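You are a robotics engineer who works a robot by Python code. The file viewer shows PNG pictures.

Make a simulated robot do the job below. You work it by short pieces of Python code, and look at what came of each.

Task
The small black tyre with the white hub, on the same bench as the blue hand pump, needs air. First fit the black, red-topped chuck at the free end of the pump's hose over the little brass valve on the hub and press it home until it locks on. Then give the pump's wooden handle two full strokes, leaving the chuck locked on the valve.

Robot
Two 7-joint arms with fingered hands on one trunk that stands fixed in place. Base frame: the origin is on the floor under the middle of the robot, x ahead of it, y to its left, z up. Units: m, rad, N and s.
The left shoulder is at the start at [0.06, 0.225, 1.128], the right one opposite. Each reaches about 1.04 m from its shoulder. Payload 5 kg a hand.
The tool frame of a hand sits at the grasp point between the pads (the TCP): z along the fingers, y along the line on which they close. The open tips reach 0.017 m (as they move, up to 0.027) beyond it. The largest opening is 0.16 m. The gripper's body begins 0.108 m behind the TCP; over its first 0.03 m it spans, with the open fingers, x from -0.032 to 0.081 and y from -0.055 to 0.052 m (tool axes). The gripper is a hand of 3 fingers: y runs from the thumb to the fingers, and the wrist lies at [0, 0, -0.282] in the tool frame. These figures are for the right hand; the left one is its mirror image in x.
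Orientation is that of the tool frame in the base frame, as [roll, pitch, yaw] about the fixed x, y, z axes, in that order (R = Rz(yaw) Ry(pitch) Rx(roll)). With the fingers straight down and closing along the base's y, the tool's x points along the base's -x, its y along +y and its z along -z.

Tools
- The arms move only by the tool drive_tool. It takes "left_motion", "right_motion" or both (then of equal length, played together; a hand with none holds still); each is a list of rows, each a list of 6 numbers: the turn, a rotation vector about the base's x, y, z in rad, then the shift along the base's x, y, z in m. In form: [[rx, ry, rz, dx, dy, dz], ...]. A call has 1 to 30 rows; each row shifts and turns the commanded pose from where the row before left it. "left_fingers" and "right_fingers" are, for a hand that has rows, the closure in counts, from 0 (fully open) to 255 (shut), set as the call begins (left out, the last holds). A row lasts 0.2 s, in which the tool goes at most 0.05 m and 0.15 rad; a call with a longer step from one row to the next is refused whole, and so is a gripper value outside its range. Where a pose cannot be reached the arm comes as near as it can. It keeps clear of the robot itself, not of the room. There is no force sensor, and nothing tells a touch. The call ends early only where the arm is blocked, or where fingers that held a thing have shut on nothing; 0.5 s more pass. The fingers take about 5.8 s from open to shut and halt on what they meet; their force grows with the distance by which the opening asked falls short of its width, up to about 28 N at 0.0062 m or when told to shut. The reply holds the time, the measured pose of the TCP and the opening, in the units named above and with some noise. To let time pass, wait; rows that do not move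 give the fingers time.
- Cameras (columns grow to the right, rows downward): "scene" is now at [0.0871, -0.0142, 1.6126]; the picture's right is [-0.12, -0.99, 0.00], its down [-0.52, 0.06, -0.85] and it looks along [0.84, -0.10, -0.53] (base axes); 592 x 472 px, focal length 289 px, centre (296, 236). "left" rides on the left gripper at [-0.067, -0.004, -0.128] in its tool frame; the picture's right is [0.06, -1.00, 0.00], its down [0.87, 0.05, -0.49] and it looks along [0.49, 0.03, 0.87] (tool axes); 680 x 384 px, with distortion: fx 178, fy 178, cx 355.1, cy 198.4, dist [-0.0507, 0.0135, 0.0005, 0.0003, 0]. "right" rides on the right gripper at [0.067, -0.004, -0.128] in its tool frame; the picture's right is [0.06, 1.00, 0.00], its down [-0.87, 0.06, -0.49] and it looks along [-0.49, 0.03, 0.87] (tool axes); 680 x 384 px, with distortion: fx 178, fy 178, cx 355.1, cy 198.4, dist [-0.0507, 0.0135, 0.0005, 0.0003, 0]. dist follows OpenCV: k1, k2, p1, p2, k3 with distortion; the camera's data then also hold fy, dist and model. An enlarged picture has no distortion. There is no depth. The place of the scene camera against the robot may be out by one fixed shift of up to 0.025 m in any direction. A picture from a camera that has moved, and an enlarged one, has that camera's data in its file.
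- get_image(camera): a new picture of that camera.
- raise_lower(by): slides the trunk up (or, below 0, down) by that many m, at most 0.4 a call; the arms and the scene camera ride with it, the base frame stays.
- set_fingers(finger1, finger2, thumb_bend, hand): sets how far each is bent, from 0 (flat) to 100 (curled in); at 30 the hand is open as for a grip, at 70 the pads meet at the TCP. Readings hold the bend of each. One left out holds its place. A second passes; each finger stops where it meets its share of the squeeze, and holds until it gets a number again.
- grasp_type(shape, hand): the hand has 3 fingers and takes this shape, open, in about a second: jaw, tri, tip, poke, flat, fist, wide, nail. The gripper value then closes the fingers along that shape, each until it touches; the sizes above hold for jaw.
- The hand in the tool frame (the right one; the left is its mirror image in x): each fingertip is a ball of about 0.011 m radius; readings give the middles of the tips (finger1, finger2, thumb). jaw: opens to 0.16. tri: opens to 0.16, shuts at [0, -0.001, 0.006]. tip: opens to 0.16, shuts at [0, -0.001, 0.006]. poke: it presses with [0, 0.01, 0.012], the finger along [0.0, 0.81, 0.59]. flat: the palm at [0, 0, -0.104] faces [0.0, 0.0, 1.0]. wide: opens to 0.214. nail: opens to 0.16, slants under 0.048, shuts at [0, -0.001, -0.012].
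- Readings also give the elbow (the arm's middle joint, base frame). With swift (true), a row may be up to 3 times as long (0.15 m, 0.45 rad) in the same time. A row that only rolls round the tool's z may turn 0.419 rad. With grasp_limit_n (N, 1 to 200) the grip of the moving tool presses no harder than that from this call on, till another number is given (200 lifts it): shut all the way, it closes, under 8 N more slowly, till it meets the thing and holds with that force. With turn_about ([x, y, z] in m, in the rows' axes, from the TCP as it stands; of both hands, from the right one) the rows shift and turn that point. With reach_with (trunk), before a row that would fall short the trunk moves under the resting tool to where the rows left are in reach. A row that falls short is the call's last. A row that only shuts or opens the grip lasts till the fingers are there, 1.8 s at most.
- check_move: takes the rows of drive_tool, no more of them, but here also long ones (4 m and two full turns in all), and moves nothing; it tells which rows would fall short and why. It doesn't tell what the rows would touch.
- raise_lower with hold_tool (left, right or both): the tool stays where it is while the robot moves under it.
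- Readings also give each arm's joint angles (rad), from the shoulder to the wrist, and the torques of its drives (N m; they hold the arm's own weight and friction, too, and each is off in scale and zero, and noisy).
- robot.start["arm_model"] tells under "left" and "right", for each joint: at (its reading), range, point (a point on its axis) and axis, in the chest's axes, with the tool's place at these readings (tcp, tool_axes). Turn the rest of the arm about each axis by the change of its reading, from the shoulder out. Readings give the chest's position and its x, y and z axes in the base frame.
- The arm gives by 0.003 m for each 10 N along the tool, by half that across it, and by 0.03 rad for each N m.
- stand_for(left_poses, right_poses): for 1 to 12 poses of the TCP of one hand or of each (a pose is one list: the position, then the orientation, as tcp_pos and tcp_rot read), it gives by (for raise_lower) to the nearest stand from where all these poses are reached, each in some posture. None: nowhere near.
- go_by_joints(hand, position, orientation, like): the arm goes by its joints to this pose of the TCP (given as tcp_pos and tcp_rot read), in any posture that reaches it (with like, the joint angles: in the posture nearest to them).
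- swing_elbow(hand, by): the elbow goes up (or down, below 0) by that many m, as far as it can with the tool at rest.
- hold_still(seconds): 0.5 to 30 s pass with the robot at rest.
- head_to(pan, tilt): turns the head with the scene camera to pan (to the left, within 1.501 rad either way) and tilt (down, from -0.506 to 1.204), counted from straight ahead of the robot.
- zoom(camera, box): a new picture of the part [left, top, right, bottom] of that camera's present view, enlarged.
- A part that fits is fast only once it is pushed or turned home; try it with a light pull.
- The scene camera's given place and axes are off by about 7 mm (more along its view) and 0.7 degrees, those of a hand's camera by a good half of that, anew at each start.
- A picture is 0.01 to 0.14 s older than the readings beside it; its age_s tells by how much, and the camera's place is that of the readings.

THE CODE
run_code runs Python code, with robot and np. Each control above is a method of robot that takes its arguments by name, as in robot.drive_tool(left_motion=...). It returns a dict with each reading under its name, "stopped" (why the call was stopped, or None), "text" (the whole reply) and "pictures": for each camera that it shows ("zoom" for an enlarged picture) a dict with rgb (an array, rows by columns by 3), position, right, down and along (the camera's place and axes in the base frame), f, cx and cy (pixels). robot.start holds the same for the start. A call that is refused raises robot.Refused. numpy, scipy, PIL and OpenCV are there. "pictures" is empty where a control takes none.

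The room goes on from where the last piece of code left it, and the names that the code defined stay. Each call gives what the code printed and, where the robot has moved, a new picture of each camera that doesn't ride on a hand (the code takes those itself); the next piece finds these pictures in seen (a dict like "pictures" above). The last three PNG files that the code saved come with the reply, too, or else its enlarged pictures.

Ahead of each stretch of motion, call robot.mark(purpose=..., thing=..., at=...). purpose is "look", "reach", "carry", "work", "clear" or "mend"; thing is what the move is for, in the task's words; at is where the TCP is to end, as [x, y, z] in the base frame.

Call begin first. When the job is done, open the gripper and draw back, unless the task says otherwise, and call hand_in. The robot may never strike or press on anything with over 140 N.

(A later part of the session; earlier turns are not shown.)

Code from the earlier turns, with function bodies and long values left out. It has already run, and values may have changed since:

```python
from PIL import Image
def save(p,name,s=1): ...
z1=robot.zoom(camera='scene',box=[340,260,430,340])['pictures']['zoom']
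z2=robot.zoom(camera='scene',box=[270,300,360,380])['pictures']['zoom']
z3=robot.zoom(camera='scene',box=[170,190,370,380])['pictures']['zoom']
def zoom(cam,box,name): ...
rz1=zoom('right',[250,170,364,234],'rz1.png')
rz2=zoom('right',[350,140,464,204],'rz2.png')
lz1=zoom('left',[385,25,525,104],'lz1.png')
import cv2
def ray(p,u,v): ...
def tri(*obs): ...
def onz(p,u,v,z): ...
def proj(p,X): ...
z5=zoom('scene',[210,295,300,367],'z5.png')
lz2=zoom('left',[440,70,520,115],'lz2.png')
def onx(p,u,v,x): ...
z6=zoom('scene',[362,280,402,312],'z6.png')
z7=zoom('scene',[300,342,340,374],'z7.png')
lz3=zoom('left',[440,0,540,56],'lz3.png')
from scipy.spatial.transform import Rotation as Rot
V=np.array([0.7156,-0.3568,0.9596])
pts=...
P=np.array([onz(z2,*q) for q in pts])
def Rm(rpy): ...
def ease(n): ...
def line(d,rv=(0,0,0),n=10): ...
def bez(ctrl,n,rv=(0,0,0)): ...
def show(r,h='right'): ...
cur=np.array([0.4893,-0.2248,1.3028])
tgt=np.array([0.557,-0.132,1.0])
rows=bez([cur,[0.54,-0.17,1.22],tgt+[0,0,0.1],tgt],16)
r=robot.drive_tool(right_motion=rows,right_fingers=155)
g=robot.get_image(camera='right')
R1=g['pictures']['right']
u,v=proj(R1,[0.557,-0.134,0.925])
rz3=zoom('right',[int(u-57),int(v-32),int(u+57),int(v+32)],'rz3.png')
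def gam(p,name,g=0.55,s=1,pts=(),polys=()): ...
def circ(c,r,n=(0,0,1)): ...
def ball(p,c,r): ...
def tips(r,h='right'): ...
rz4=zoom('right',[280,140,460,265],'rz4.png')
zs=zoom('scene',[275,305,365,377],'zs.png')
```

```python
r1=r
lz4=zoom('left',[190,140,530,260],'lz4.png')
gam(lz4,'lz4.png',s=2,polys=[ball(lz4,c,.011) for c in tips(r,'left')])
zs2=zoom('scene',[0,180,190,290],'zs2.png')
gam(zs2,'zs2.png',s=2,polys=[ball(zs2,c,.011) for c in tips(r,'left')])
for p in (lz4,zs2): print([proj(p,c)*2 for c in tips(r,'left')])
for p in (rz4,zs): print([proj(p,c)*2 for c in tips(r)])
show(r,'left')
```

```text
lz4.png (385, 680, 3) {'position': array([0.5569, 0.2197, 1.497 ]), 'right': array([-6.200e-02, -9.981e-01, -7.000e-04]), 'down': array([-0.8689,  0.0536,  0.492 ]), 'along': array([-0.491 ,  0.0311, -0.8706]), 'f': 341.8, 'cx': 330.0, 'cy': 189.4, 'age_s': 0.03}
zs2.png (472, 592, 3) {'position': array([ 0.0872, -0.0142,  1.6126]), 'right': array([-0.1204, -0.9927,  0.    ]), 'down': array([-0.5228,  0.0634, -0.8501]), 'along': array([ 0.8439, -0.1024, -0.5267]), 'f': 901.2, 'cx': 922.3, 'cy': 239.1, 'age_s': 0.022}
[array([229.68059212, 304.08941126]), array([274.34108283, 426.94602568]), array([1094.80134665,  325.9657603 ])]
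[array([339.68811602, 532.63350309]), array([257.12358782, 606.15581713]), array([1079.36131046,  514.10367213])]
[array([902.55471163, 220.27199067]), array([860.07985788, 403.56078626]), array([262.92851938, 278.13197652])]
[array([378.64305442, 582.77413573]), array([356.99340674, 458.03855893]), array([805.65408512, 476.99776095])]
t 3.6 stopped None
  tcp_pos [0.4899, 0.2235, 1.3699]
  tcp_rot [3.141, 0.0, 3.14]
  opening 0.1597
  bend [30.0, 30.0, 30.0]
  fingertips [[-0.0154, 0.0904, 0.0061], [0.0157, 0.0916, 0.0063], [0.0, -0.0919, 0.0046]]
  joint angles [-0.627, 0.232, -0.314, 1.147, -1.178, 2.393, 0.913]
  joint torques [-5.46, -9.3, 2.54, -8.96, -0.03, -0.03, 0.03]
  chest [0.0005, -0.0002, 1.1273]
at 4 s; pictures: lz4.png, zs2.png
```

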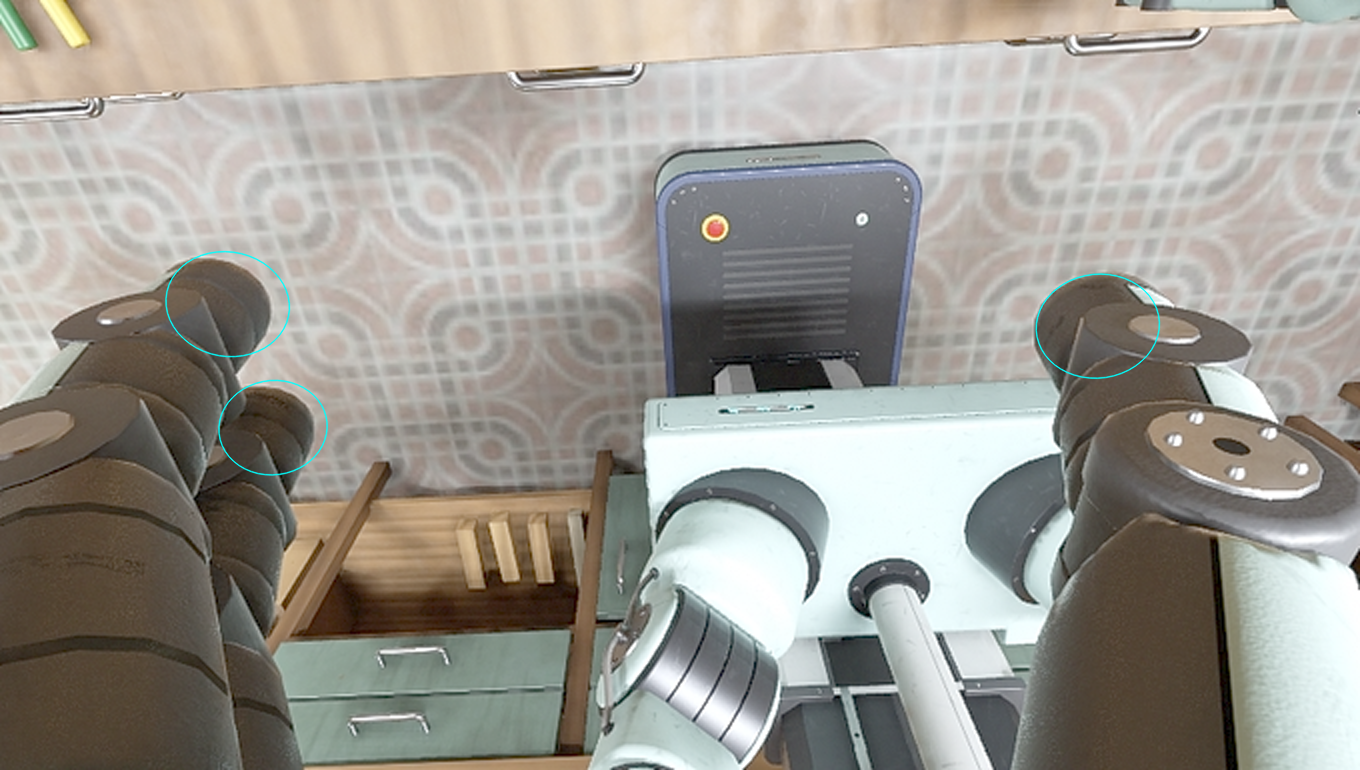

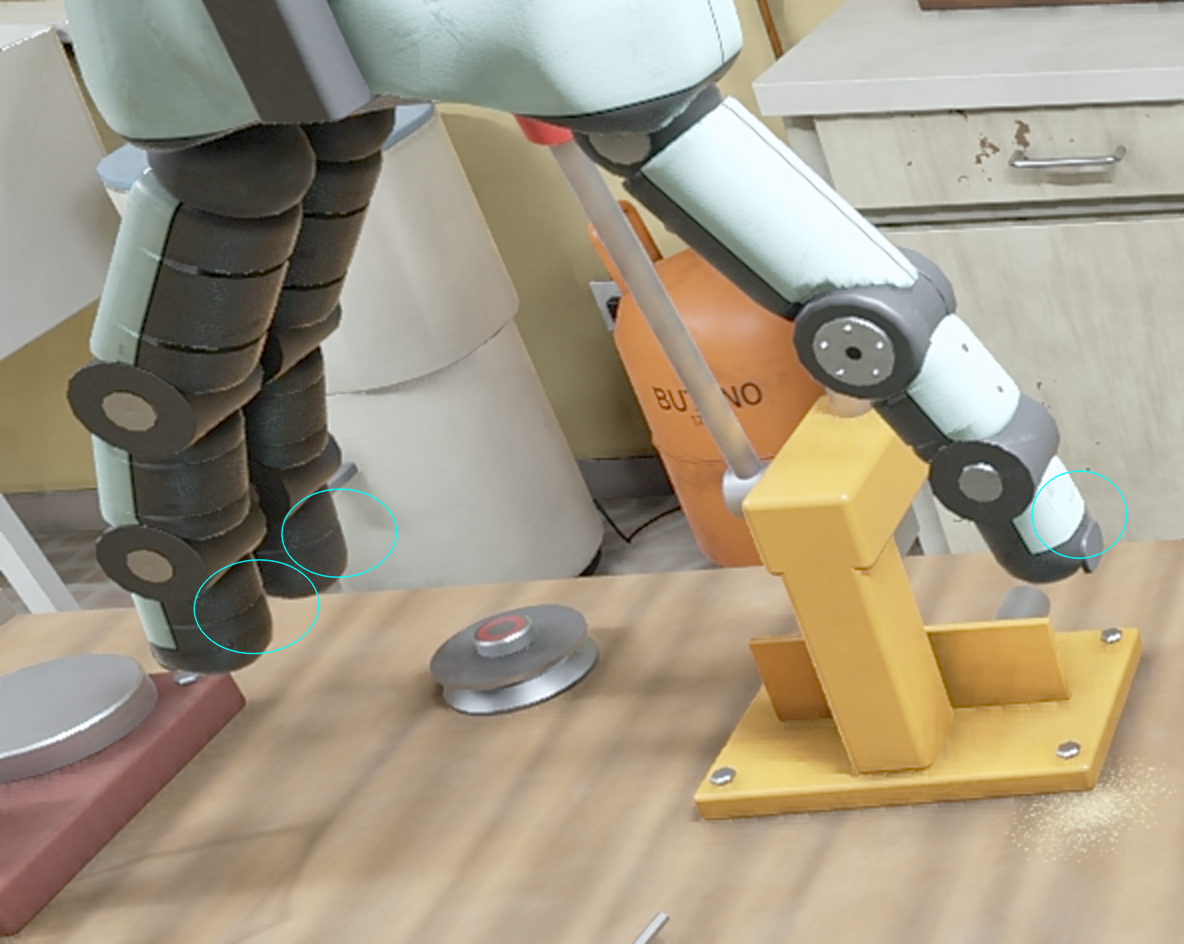

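```python
from scipy.optimize import least_squares
CAL={'s':np.zeros(6),'r':np.zeros(6),'l':np.zeros(6)}
def cor(p,c,e=None):
    e=CAL[c] if e is None else e
    M=np.array([p['right'],p['down'],p['along']],float).T
    M2=M@Rot.from_rotvec(e[3:]).as_matrix()
    q=dict(p);q['position']=np.array(p['position'])+M@e[:3];q['right'],q['down'],q['along']=M2.T
    return q
def tw(r,h,P): return np.array(r[h+'_tcp_pos'])+Rm(r[h+'_tcp_rot']).apply(P)
tr=tw(r1,'right',[[.015,.042,.006],[-.015,.042,.006],[0,-.0437,.005]])
tl=tw(r1,'left',[[-.015,.091,.006],[.015,.091,.006],[0,-.092,.005]])
known=[('r',rz4,(946/2,211/2),tr[0]),('r',rz4,(901/2,401/2),tr[1]),('r',rz4,(296/2,269/2),tr[2]),
('s',zs,(351/2,625/2),tr[0]),('s',zs,(331/2,489/2),tr[1]),('s',zs,(781/2,510/2),tr[2]),
('l',lz4,(211/2,310/2),tl[0]),('l',lz4,(260/2,432/2),tl[1]),('l',lz4,(1098/2,329/2),tl[2]),
('s',zs2,(291/2,554/2),tl[0]),('s',zs2,(211/2,626/2),tl[1]),('s',zs2,(1043/2,537/2),tl[2])]
feat={
'b1':[('s',z2,63,295),('r',rz2,404,203),('l',lz1,284,221)],
'b2':[('s',z5,163,388),('r',rz2,615,215),('l',lz1,92,234)],
'b3':[('s',z2,55,173),('r',rz2,373,325),('r',rz4,982/2,634/2)],
'b4':[('s',z5,174,249),('l',lz1,102,72)],
's1':[('s',z2,249,216),('r',rz2,203,264),('l',lz1,456,110),('r',rz4,613/2,501/2)],
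's2':[('s',z2,315,185),('r',rz2,133,285),('l',lz1,532,70),('r',rz4,470/2,540/2)],
's3':[('s',z2,339,195),('r',rz2,116,271),('l',lz1,547,87),('r',rz4,429/2,514/2)],
'ctop':[('r',rz3,337,216),('r',rz2,208,96),('l',lz2,362,182),('s',z2,324,352)],
'lev':[('r',rz3,339,180),('r',rz2,212,82),('l',lz2,387,213),('s',z7,302,262)],
'valve':[('s',z6,274,315),('r',rz1,349.5,203)],
'hub':[('s',z6,337,226),('r',rz1,305,243)],
'rod':[('s',z3,241,221),('l',lz3,277,137)],
}
def BA():
    names=list(feat);X0=[tri(*[(cor(p,c),u,v) for c,p,u,v in feat[n]])[0] for n in names]
    def res(x):
        E={'s':x[:6],'r':x[6:12],'l':x[12:18]};out=[x[:3]/.012,x[3:6]/.008,x[6:9]/.003,x[9:12]/.005,x[12:15]/.003,x[15:18]/.005]
        def e(c,p,u,v,X,s):
            q=cor(p,c,E[c]);d=(X-q['position'])@q['along'];return (proj(q,X)-[u,v])*d/q['f']/s
        for c,p,(u,v),X in known: out.append(e(c,p,u,v,X,.001))
        for i,n in enumerate(names):
            for c,p,u,v in feat[n]: out.append(e(c,p,u,v,x[18+3*i:21+3*i],.0005))
        return np.concatenate(out)
    s=least_squares(res,np.r_[CAL['s'],CAL['r'],CAL['l'],np.ravel(X0)],x_scale=.001)
    CAL['s'],CAL['r'],CAL['l']=s.x[:6],s.x[6:12],s.x[12:18]
    print({k:v.round(4) for k,v in CAL.items()},'rms',np.sqrt(np.mean(s.fun**2)),np.abs(s.fun).max())
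    PT={n:s.x[18+3*i:21+3*i] for i,n in enumerate(names)}
    for n in names: print(n,PT[n].round(4))
    return PT
PT=BA()
c=PT['ctop'];zb=np.mean([PT[k][2] for k in('s1','s2','s3')])
for p,k,n in((rz3,'r','a.png'),(z7,'s','b.png'),(lz2,'l','c.png')):
    gam(cor(p,k),n,polys=[circ(c,.012),circ([c[0],c[1],zb],.012)])
```

```text
{'s': array([ 0.0059, -0.0042,  0.0064,  0.0003, -0.    ,  0.0022]), 'r': array([-0.0036,  0.0003,  0.0038, -0.003 , -0.0061,  0.0023]), 'l': array([ 0.0006, -0.001 ,  0.003 , -0.0003,  0.0045,  0.0002])} rms 0.5512474562697635 1.716763314300963
b1 [ 0.6141 -0.026   0.9202]
b2 [0.6144 0.0859 0.9204]
b3 [ 0.6862 -0.0264  0.9201]
b4 [0.6868 0.0853 0.9198]
s1 [ 0.6623 -0.1222  0.9025]
s2 [ 0.6773 -0.1594  0.9026]
s3 [ 0.6692 -0.17    0.9031]
ctop [ 0.5598 -0.1389  0.934 ]
lev [ 0.5495 -0.1396  0.9486]
valve [ 0.714  -0.36    0.9671]
hub [ 0.746 -0.388  0.959]
rod [0.6491 0.0303 1.1524]
at 4 s; pictures: a.png, b.png, c.png
```

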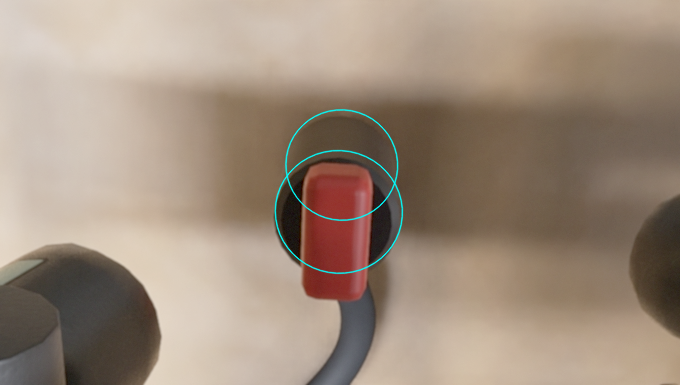

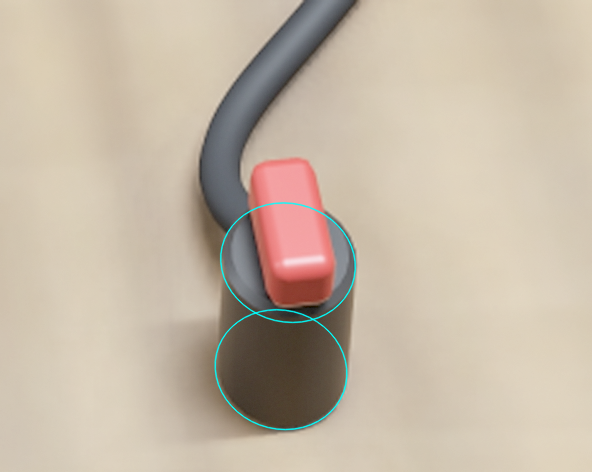

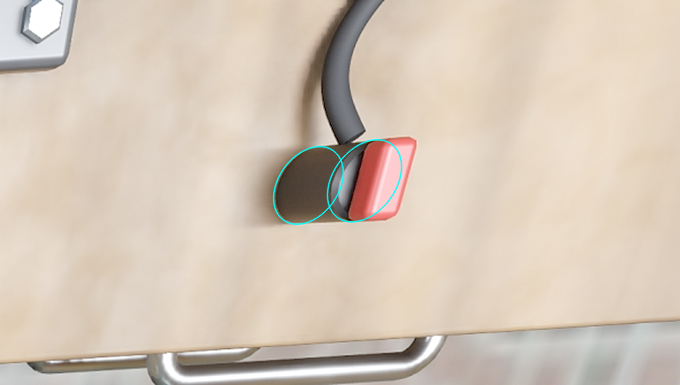

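```python
cur=np.array(r['right_tcp_pos']); tgt=np.array([0.5606,-0.1417,0.931])
robot.mark(purpose='reach',thing='black, red-topped chuck',at=list(tgt))
rows=bez([cur,[tgt[0],tgt[1],0.975],tgt+[0,0,0.02],tgt],7,rv=(0,0,0.12))
r=robot.drive_tool(right_motion=rows,right_fingers=185); show(r)
rz5=zoom('right',[295,150,425,223],'rz5.png')
q=cor(rz5,'r');gam(q,'rz5.png',s=2,polys=[ball(q,c,.011) for c in tips(r)]+[circ([.5603,-.139,.9027],.012),circ([.5603,-.139,.935],.012)])
zs3=zoom('scene',[275,315,365,387],'zs3.png')
q=cor(zs3,'s');gam(q,'zs3.png',s=2,polys=[ball(q,c,.011) for c in tips(r)])
```

```text
t 5.3 stopped None
  tcp_pos [0.5598, -0.1435, 0.9307]
  tcp_rot [3.142, 0.0, -3.027]
  opening 0.0431
  bend [59.0, 59.0, 59.0]
  fingertips [[0.0149, 0.0328, 0.0071], [-0.0156, 0.0326, 0.0073], [0.0007, -0.0342, 0.0053]]
  joint angles [-0.056, 0.621, 0.204, 1.868, -0.894, 1.0, -1.262]
  joint torques [-10.19, -18.8, 5.17, -6.01, -0.04, -0.09, -0.02]
  chest [0.0007, -0.0003, 1.1273]
rz5.png (385, 680, 3) {'position': array([ 0.4938, -0.1533,  1.0592]), 'right': array([-1.788e-01,  9.839e-01,  2.000e-04]), 'down': array([0.8579, 0.1557, 0.4897]), 'along': array([ 0.4817,  0.0876, -0.872 ]), 'f': 921.4, 'cx': 314.2, 'cy': 255.1, 'age_s': 0.044}
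zs3.png (472, 592, 3) {'position': array([ 0.0875, -0.0143,  1.6126]), 'right': array([-0.1204, -0.9927,  0.    ]), 'down': array([-0.523 ,  0.0635, -0.85  ]), 'along': array([ 0.8438, -0.1024, -0.5269]), 'f': 1896.1, 'cx': 138.7, 'cy': -517.9, 'age_s': 0.04}
at 5 s; pictures: scene, rz5.png, zs3.png
```

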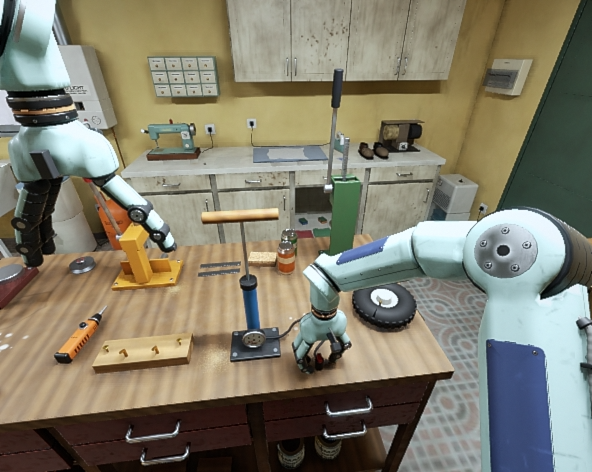

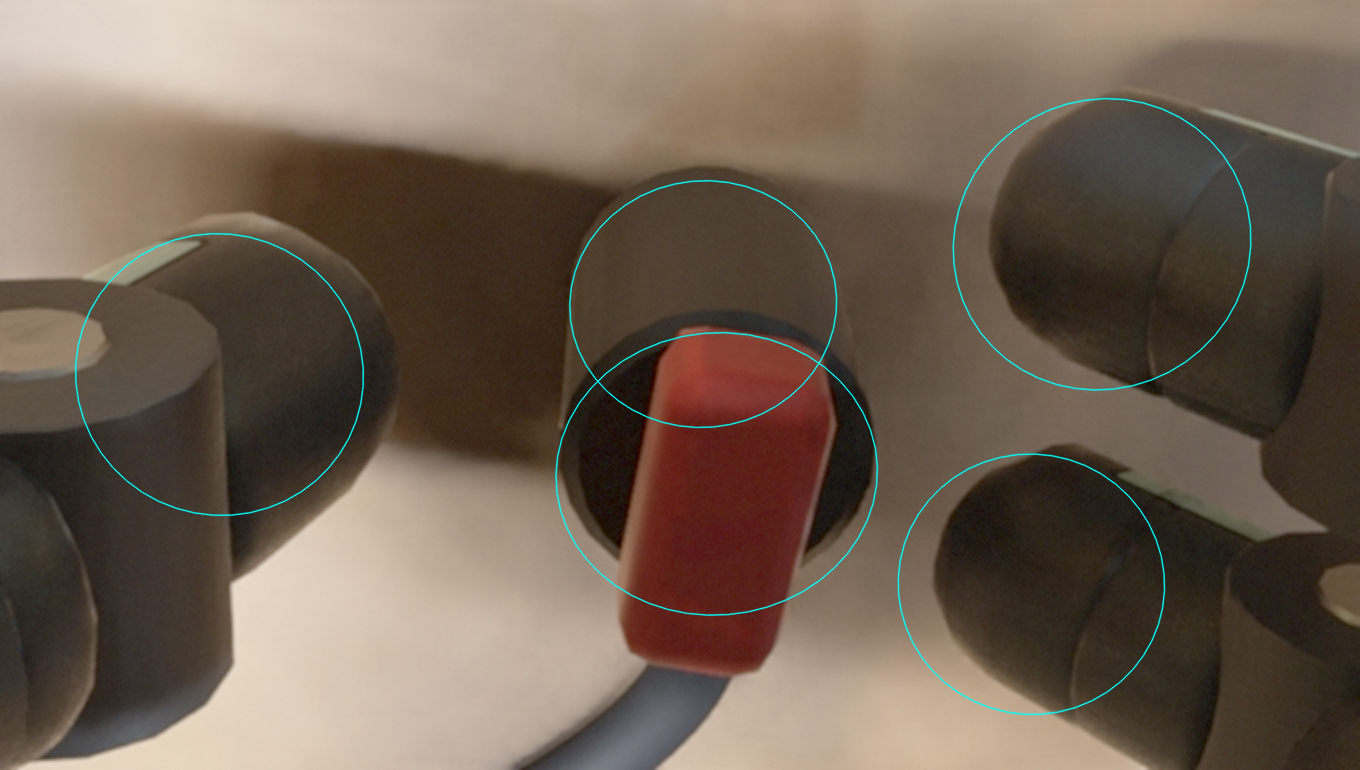

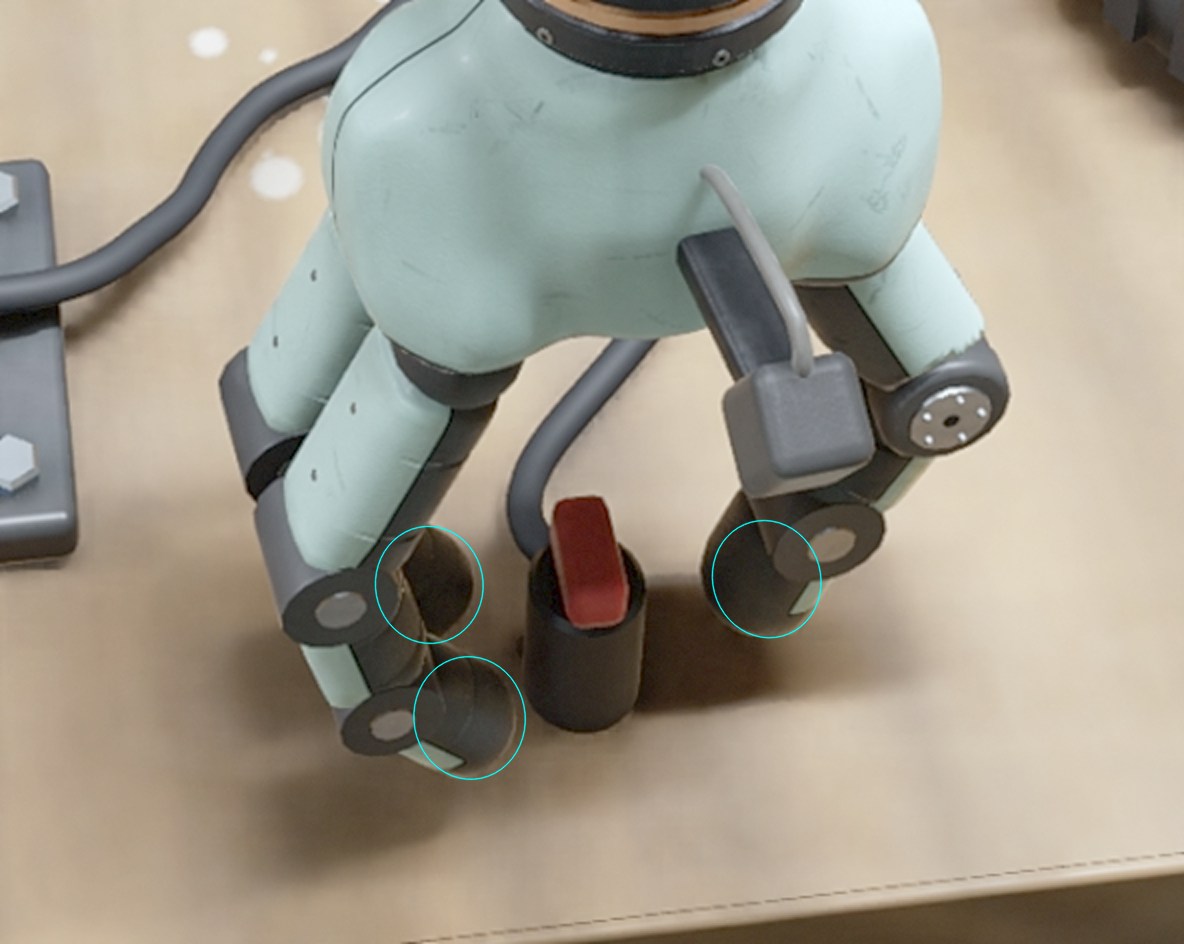

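```python
r2=r
r=robot.drive_tool(right_motion=[[0,0,0,0,0,0]],right_fingers=255); show(r)
rz6=zoom('right',[295,150,425,223],'rz6.png')
q=cor(rz6,'r');gam(q,'rz6.png',s=2,polys=[circ([.5603,-.139,.9027],.012),circ([.5603,-.139,.935],.012)])
zs4=zoom('scene',[275,315,365,387],'zs4.png')
q=cor(zs4,'s');gam(q,'zs4.png',s=2)
```

```text
t 6.9 stopped None
  tcp_pos [0.5596, -0.1435, 0.9311]
  tcp_rot [-3.14, 0.0, -3.027]
  opening 0.0122
  bend [68.0, 67.0, 66.0]
  fingertips [[0.015, 0.0138, 0.0057], [-0.0153, 0.0166, 0.0076], [0.0, -0.0187, 0.0041]]
  joint angles [-0.056, 0.62, 0.204, 1.868, -0.894, 0.998, -1.26]
  joint torques [-9.93, -17.9, 5.48, -6.22, -0.02, 0.02, 0.07]
  chest [0.0005, -0.0002, 1.1273]
rz6.png (385, 680, 3) {'position': array([ 0.4935, -0.1532,  1.0595]), 'right': array([-1.782e-01,  9.840e-01, -1.000e-04]), 'down': array([0.8575, 0.1553, 0.4906]), 'along': array([ 0.4827,  0.0873, -0.8715]), 'f': 921.4, 'cx': 314.2, 'cy': 255.1, 'age_s': 0.051}
zs4.png (472, 592, 3) {'position': array([ 0.0872, -0.0142,  1.6126]), 'right': array([-0.1204, -0.9927,  0.    ]), 'down': array([-0.5228,  0.0634, -0.8501]), 'along': array([ 0.8439, -0.1024, -0.5267]), 'f': 1896.1, 'cx': 138.7, 'cy': -517.9, 'age_s': 0.047}
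at 7 s; pictures: scene, rz6.png, zs4.png
```

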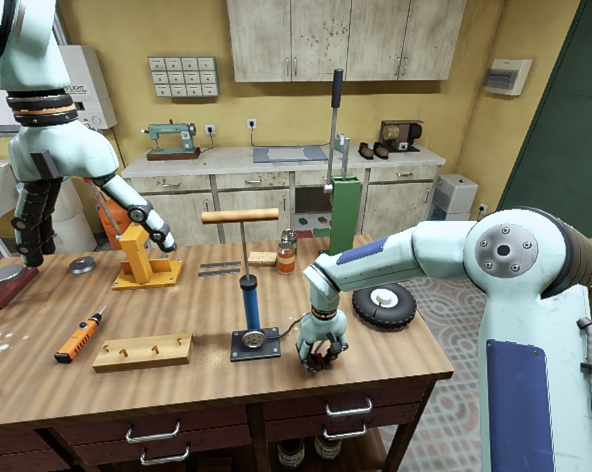

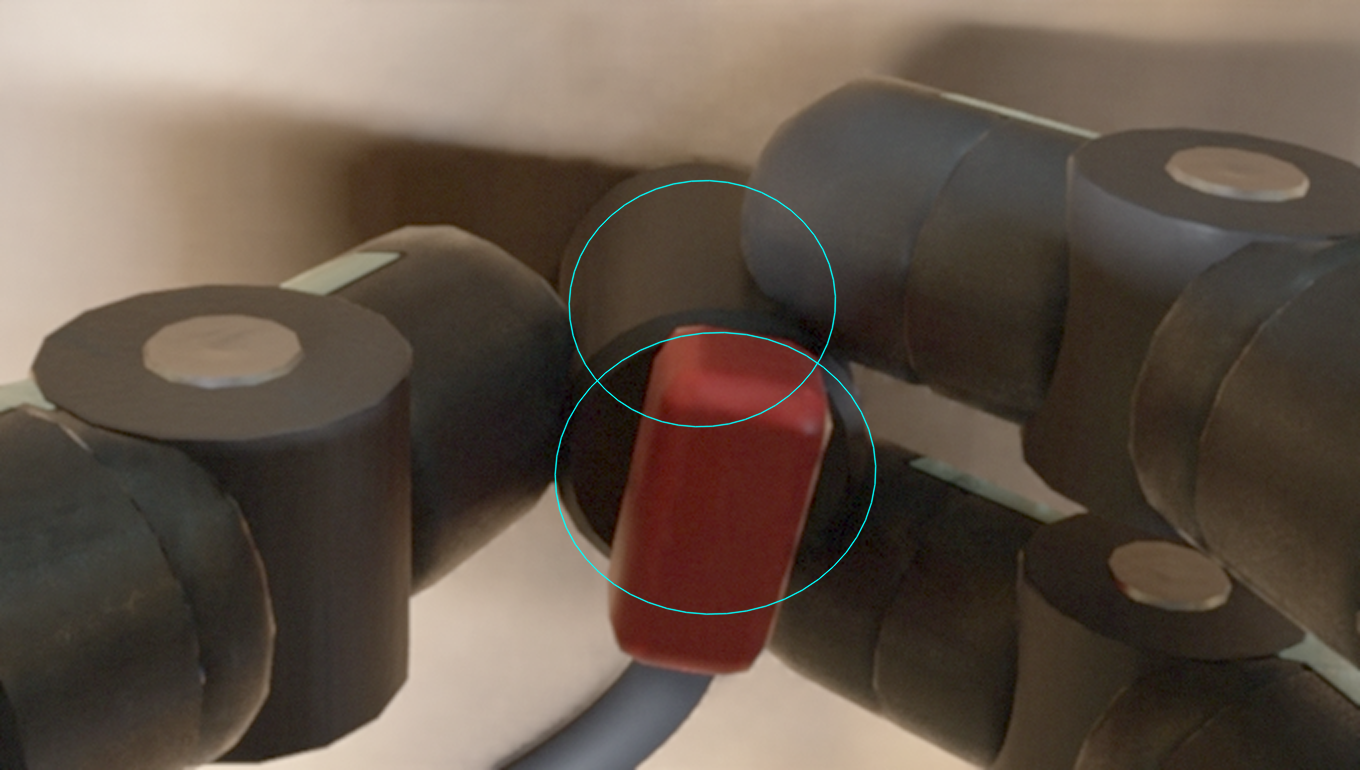

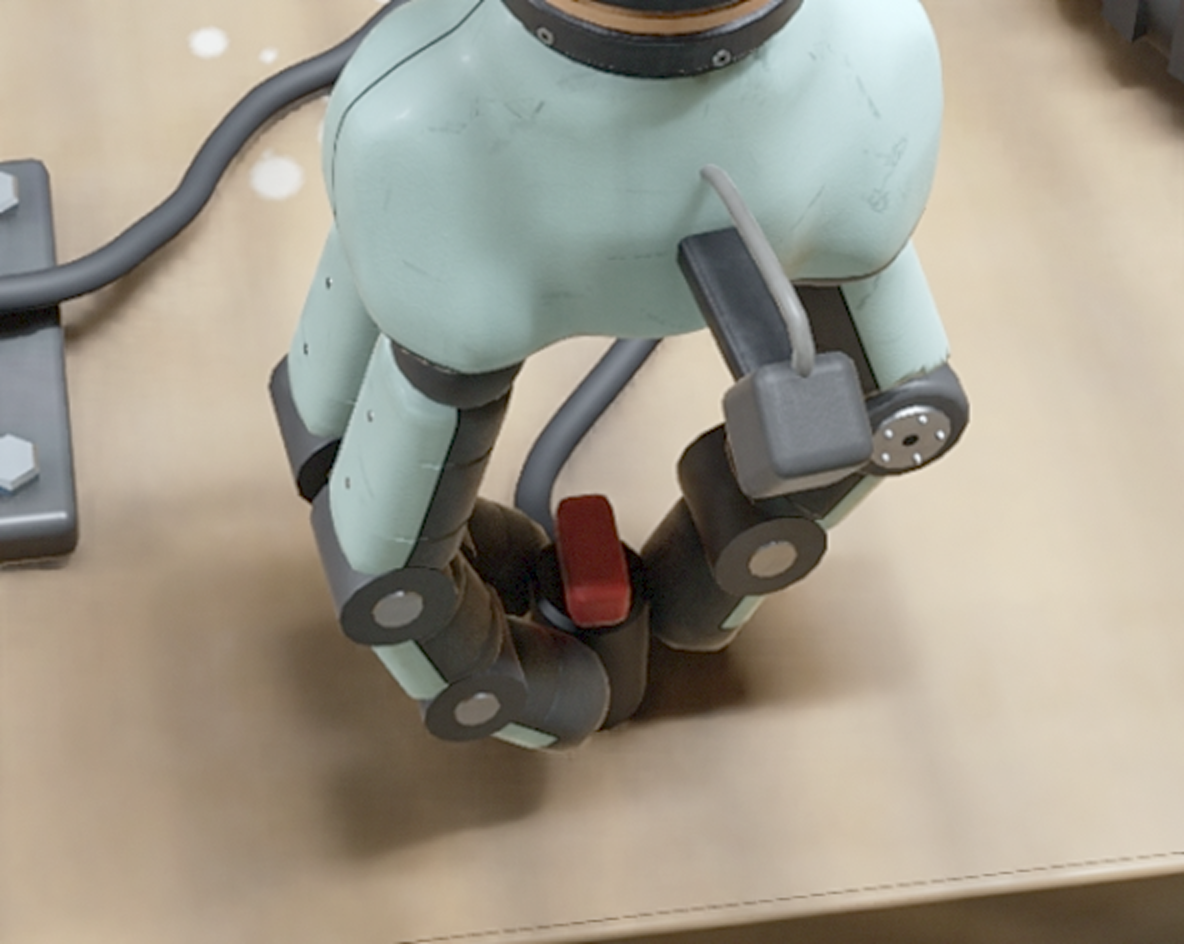

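```python
r3=r
cur=np.array(r['right_tcp_pos'])
CB=Rm(r['right_tcp_rot']).inv().apply(np.array([0.5590,-0.1396,0.9027])-cur);print('chuck bottom in tool',CB)
dy=0.83
Rf=Rot.from_rotvec([0,0,dy])*Rm(r['right_tcp_rot'])
tgt=PT['valve']+[0,0,0.035]-Rf.apply(CB);print(tgt)
rows=bez([cur,cur+[0,0,0.10],[0.63,-0.23,1.04],tgt],16,rv=(0,0,dy))
ck=robot.check_move(right_motion=rows+[[0,0,0,0,0,-0.06]]);print(ck['text'])
if ck['text'].startswith('every'):
    robot.mark(purpose='carry',thing='black, red-topped chuck',at=list(tgt))
    r=robot.drive_tool(right_motion=rows); show(r)
    R2=robot.get_image(camera='right')['pictures']['right']; save(R2,'r2.png',2)
    rz7=zoom('right',[295,135,425,208],'rz7.png')
    q=cor(rz7,'r');gam(q,'rz7.png',s=2,polys=[circ(tw(r,'right',CB),.012),circ(PT['valve'],.004)])
    zs5=zoom('scene',[335,255,425,327],'zs5.png')
    q=cor(zs5,'s');gam(q,'zs5.png',s=2,pts=[PT['valve'],tw(r,'right',CB)])
```

```text
chuck bottom in tool [0.00015013 0.00398825 0.02839368]
[ 0.71730371 -0.36220124  1.03050952]
every row is in reach
right fingertips at the last pose, as now bent (base frame): [[0.697, -0.365, 0.965], [0.713, -0.34, 0.965], [0.732, -0.372, 0.967]]
t 10.6 stopped None
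  tcp_pos [0.7168, -0.362, 1.0319]
  tcp_rot [-3.14, -0.001, -2.195]
  opening 0.0122
  bend [68.0, 67.0, 66.0]
  fingertips [[0.015, 0.0138, 0.0057], [-0.0154, 0.0161, 0.0068], [0.0001, -0.0183, 0.0039]]
  joint angles [0.213, 0.778, 0.237, 1.03, -1.018, 1.63, -2.932]
  joint torques [-12.51, -24.71, 4.53, -7.96, -0.07, -0.01, -0.02]
  chest [0.0005, -0.0002, 1.1273]
rz7.png (385, 680, 3) {'position': array([ 0.6821, -0.4171,  1.1598]), 'right': array([-8.457e-01,  5.337e-01, -6.000e-04]), 'down': array([0.4649, 0.7371, 0.4906]), 'along': array([ 0.2623,  0.4146, -0.8714]), 'f': 919.0, 'cx': 314.2, 'cy': 333.5, 'age_s': 0.051}
zs5.png (472, 592, 3) {'position': array([ 0.0872, -0.0142,  1.6126]), 'right': array([-0.1204, -0.9927,  0.    ]), 'down': array([-0.5229,  0.0634, -0.85  ]), 'along': array([ 0.8439, -0.1024, -0.5267]), 'f': 1896.1, 'cx': -254.7, 'cy': -124.6, 'age_s': 0.046}
at 11 s; pictures: scene, r2.png, rz7.png, zs5.png
```

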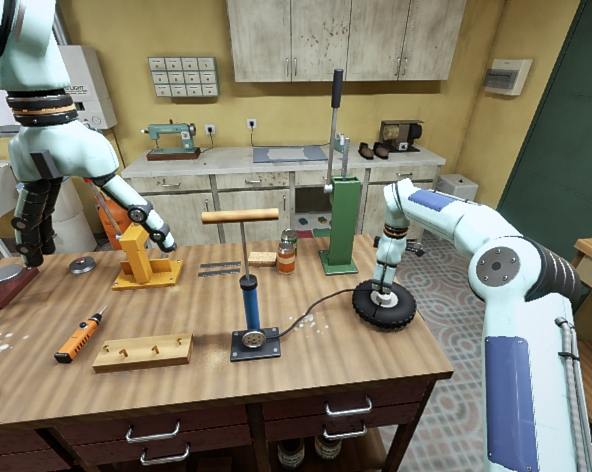

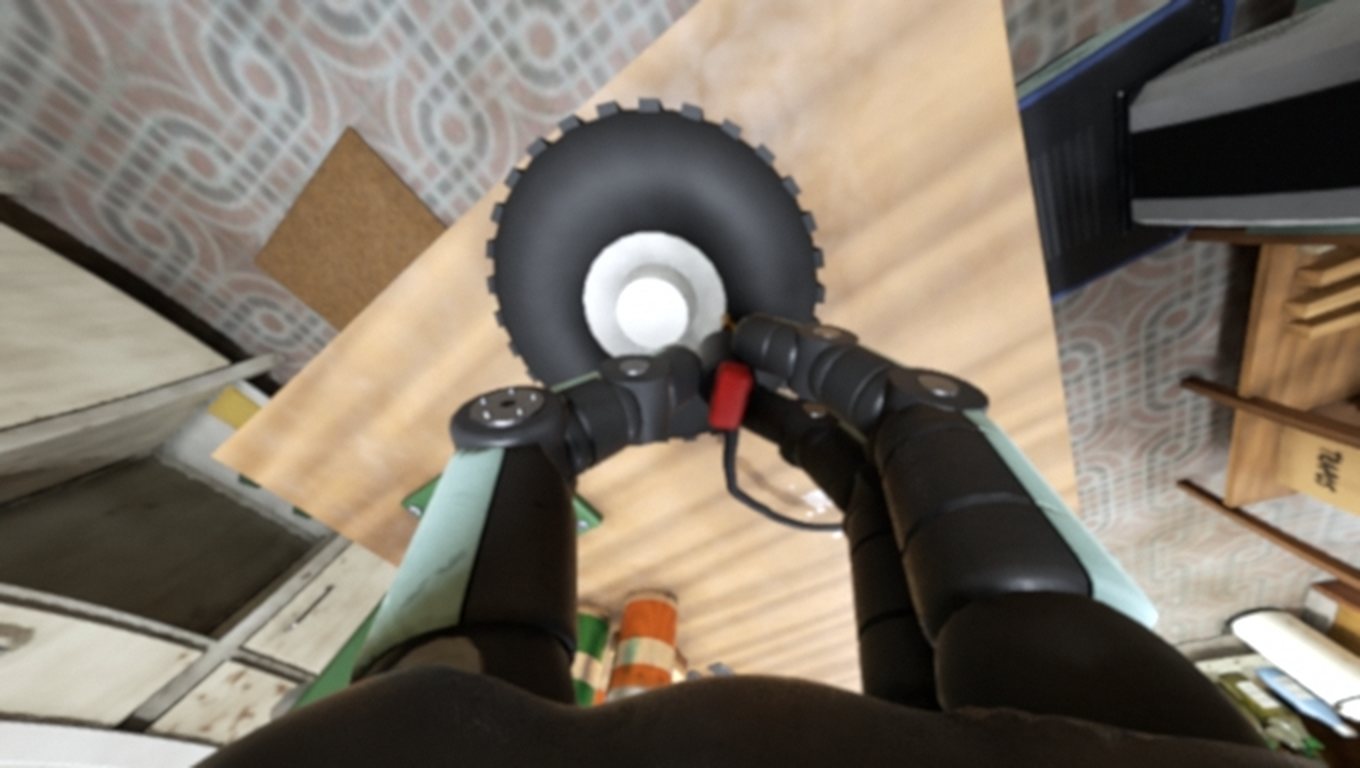

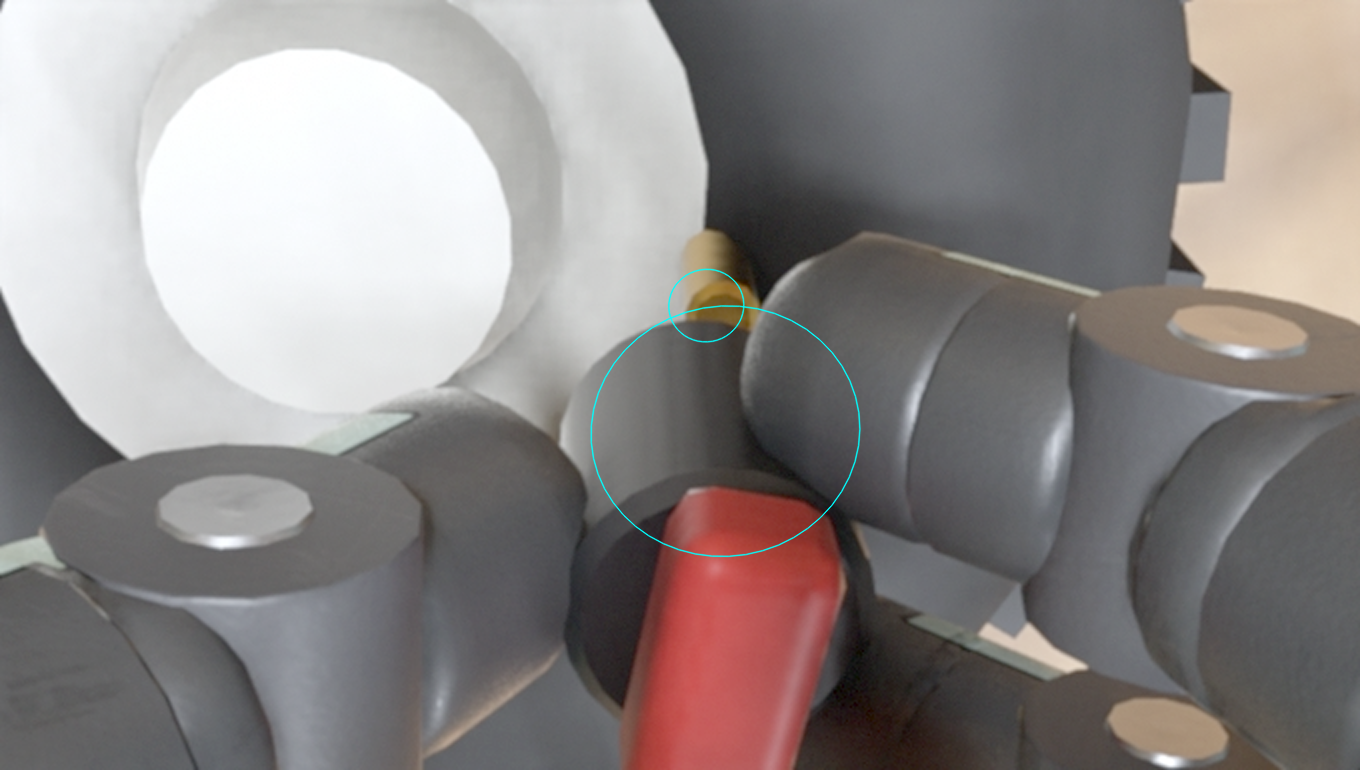

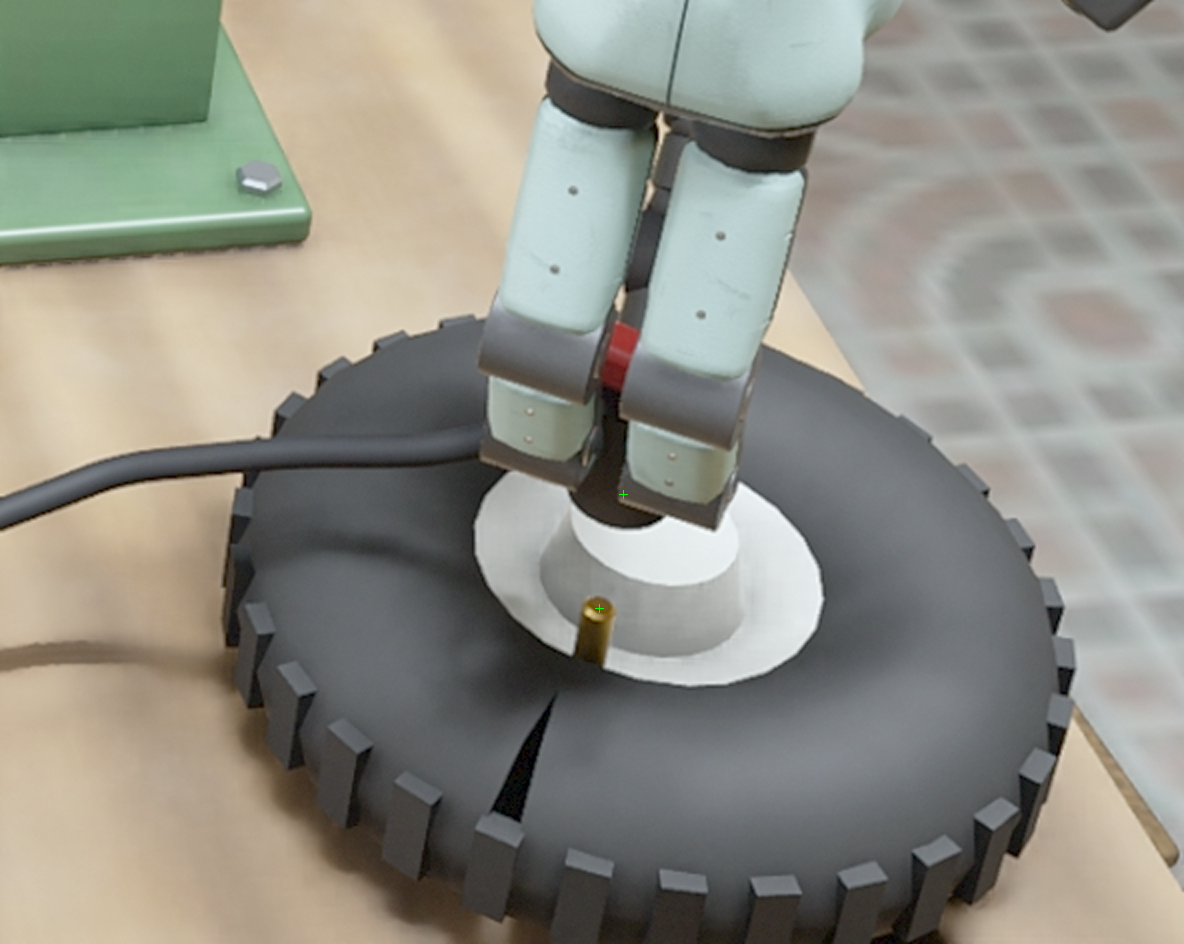

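```python
r4=r
zs6=zoom('scene',[362,280,402,312],'zs6.png')
feat['valve']=[('s',z6,274,315),('r',rz1,349.5,203),('r',rz7,724/2,318/2)]
feat['hub']=[('s',z6,337,226),('r',rz1,305,243),('r',rz7,327/2,231/2)]
feat['ctop']=[('r',rz3,337,216),('r',rz2,208,96),('r',rz5,716/2,452/2),('s',z7,290,259)]
PT=BA()
cb,e=tri((cor(rz7,'r'),694/2,445/2),(cor(zs5,'s'),619/2,491/2));print(cb,e, cb-PT['valve'])
q=cor(zs6,'s');gam(q,'zs6.png',s=2,polys=[circ(cb,.012),circ(PT['valve'],.004),circ(PT['hub'],.02)])
gam(q,'zs6b.png',s=2)
q=cor(rz7,'r');gam(q,'rz7.png',s=2,polys=[circ(cb,.012),circ(cb+[0,0,.032],.012),circ(PT['valve'],.004),circ(PT['hub'],.02)])
```

```text
zs6.png (472, 592, 3) {'position': array([ 0.0872, -0.0142,  1.6126]), 'right': array([-0.1204, -0.9927,  0.    ]), 'down': array([-0.5229,  0.0634, -0.85  ]), 'along': array([ 0.8439, -0.1024, -0.5267]), 'f': 4266.2, 'cx': -972.5, 'cy': -649.0, 'age_s': 0.046}
{'s': array([ 0.0068, -0.0052,  0.0068, -0.0013, -0.0018,  0.0009]), 'r': array([-0.0035,  0.0005,  0.0043, -0.0023, -0.0053,  0.0013]), 'l': array([ 0.0006, -0.0009,  0.0031, -0.0007,  0.0039,  0.0005])} rms 0.5416487227826068 2.1815748738230423
b1 [ 0.6137 -0.0258  0.9202]
b2 [0.614  0.0861 0.9202]
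b3 [ 0.6858 -0.0261  0.9201]
b4 [0.6864 0.0855 0.9194]
s1 [ 0.6618 -0.1219  0.9027]
s2 [ 0.6768 -0.1589  0.9029]
s3 [ 0.6686 -0.1696  0.9034]
ctop [ 0.5593 -0.1389  0.9348]
lev [ 0.5492 -0.1394  0.9487]
valve [ 0.7125 -0.3585  0.9692]
hub [ 0.7452 -0.3868  0.9601]
rod [0.6488 0.0305 1.1524]
[ 0.7165 -0.3598  1.002 ] [0.0, 0.0] [ 0.00398693 -0.00127004  0.03280927]
at 11 s; pictures: zs6.png, zs6b.png, rz7.png
```

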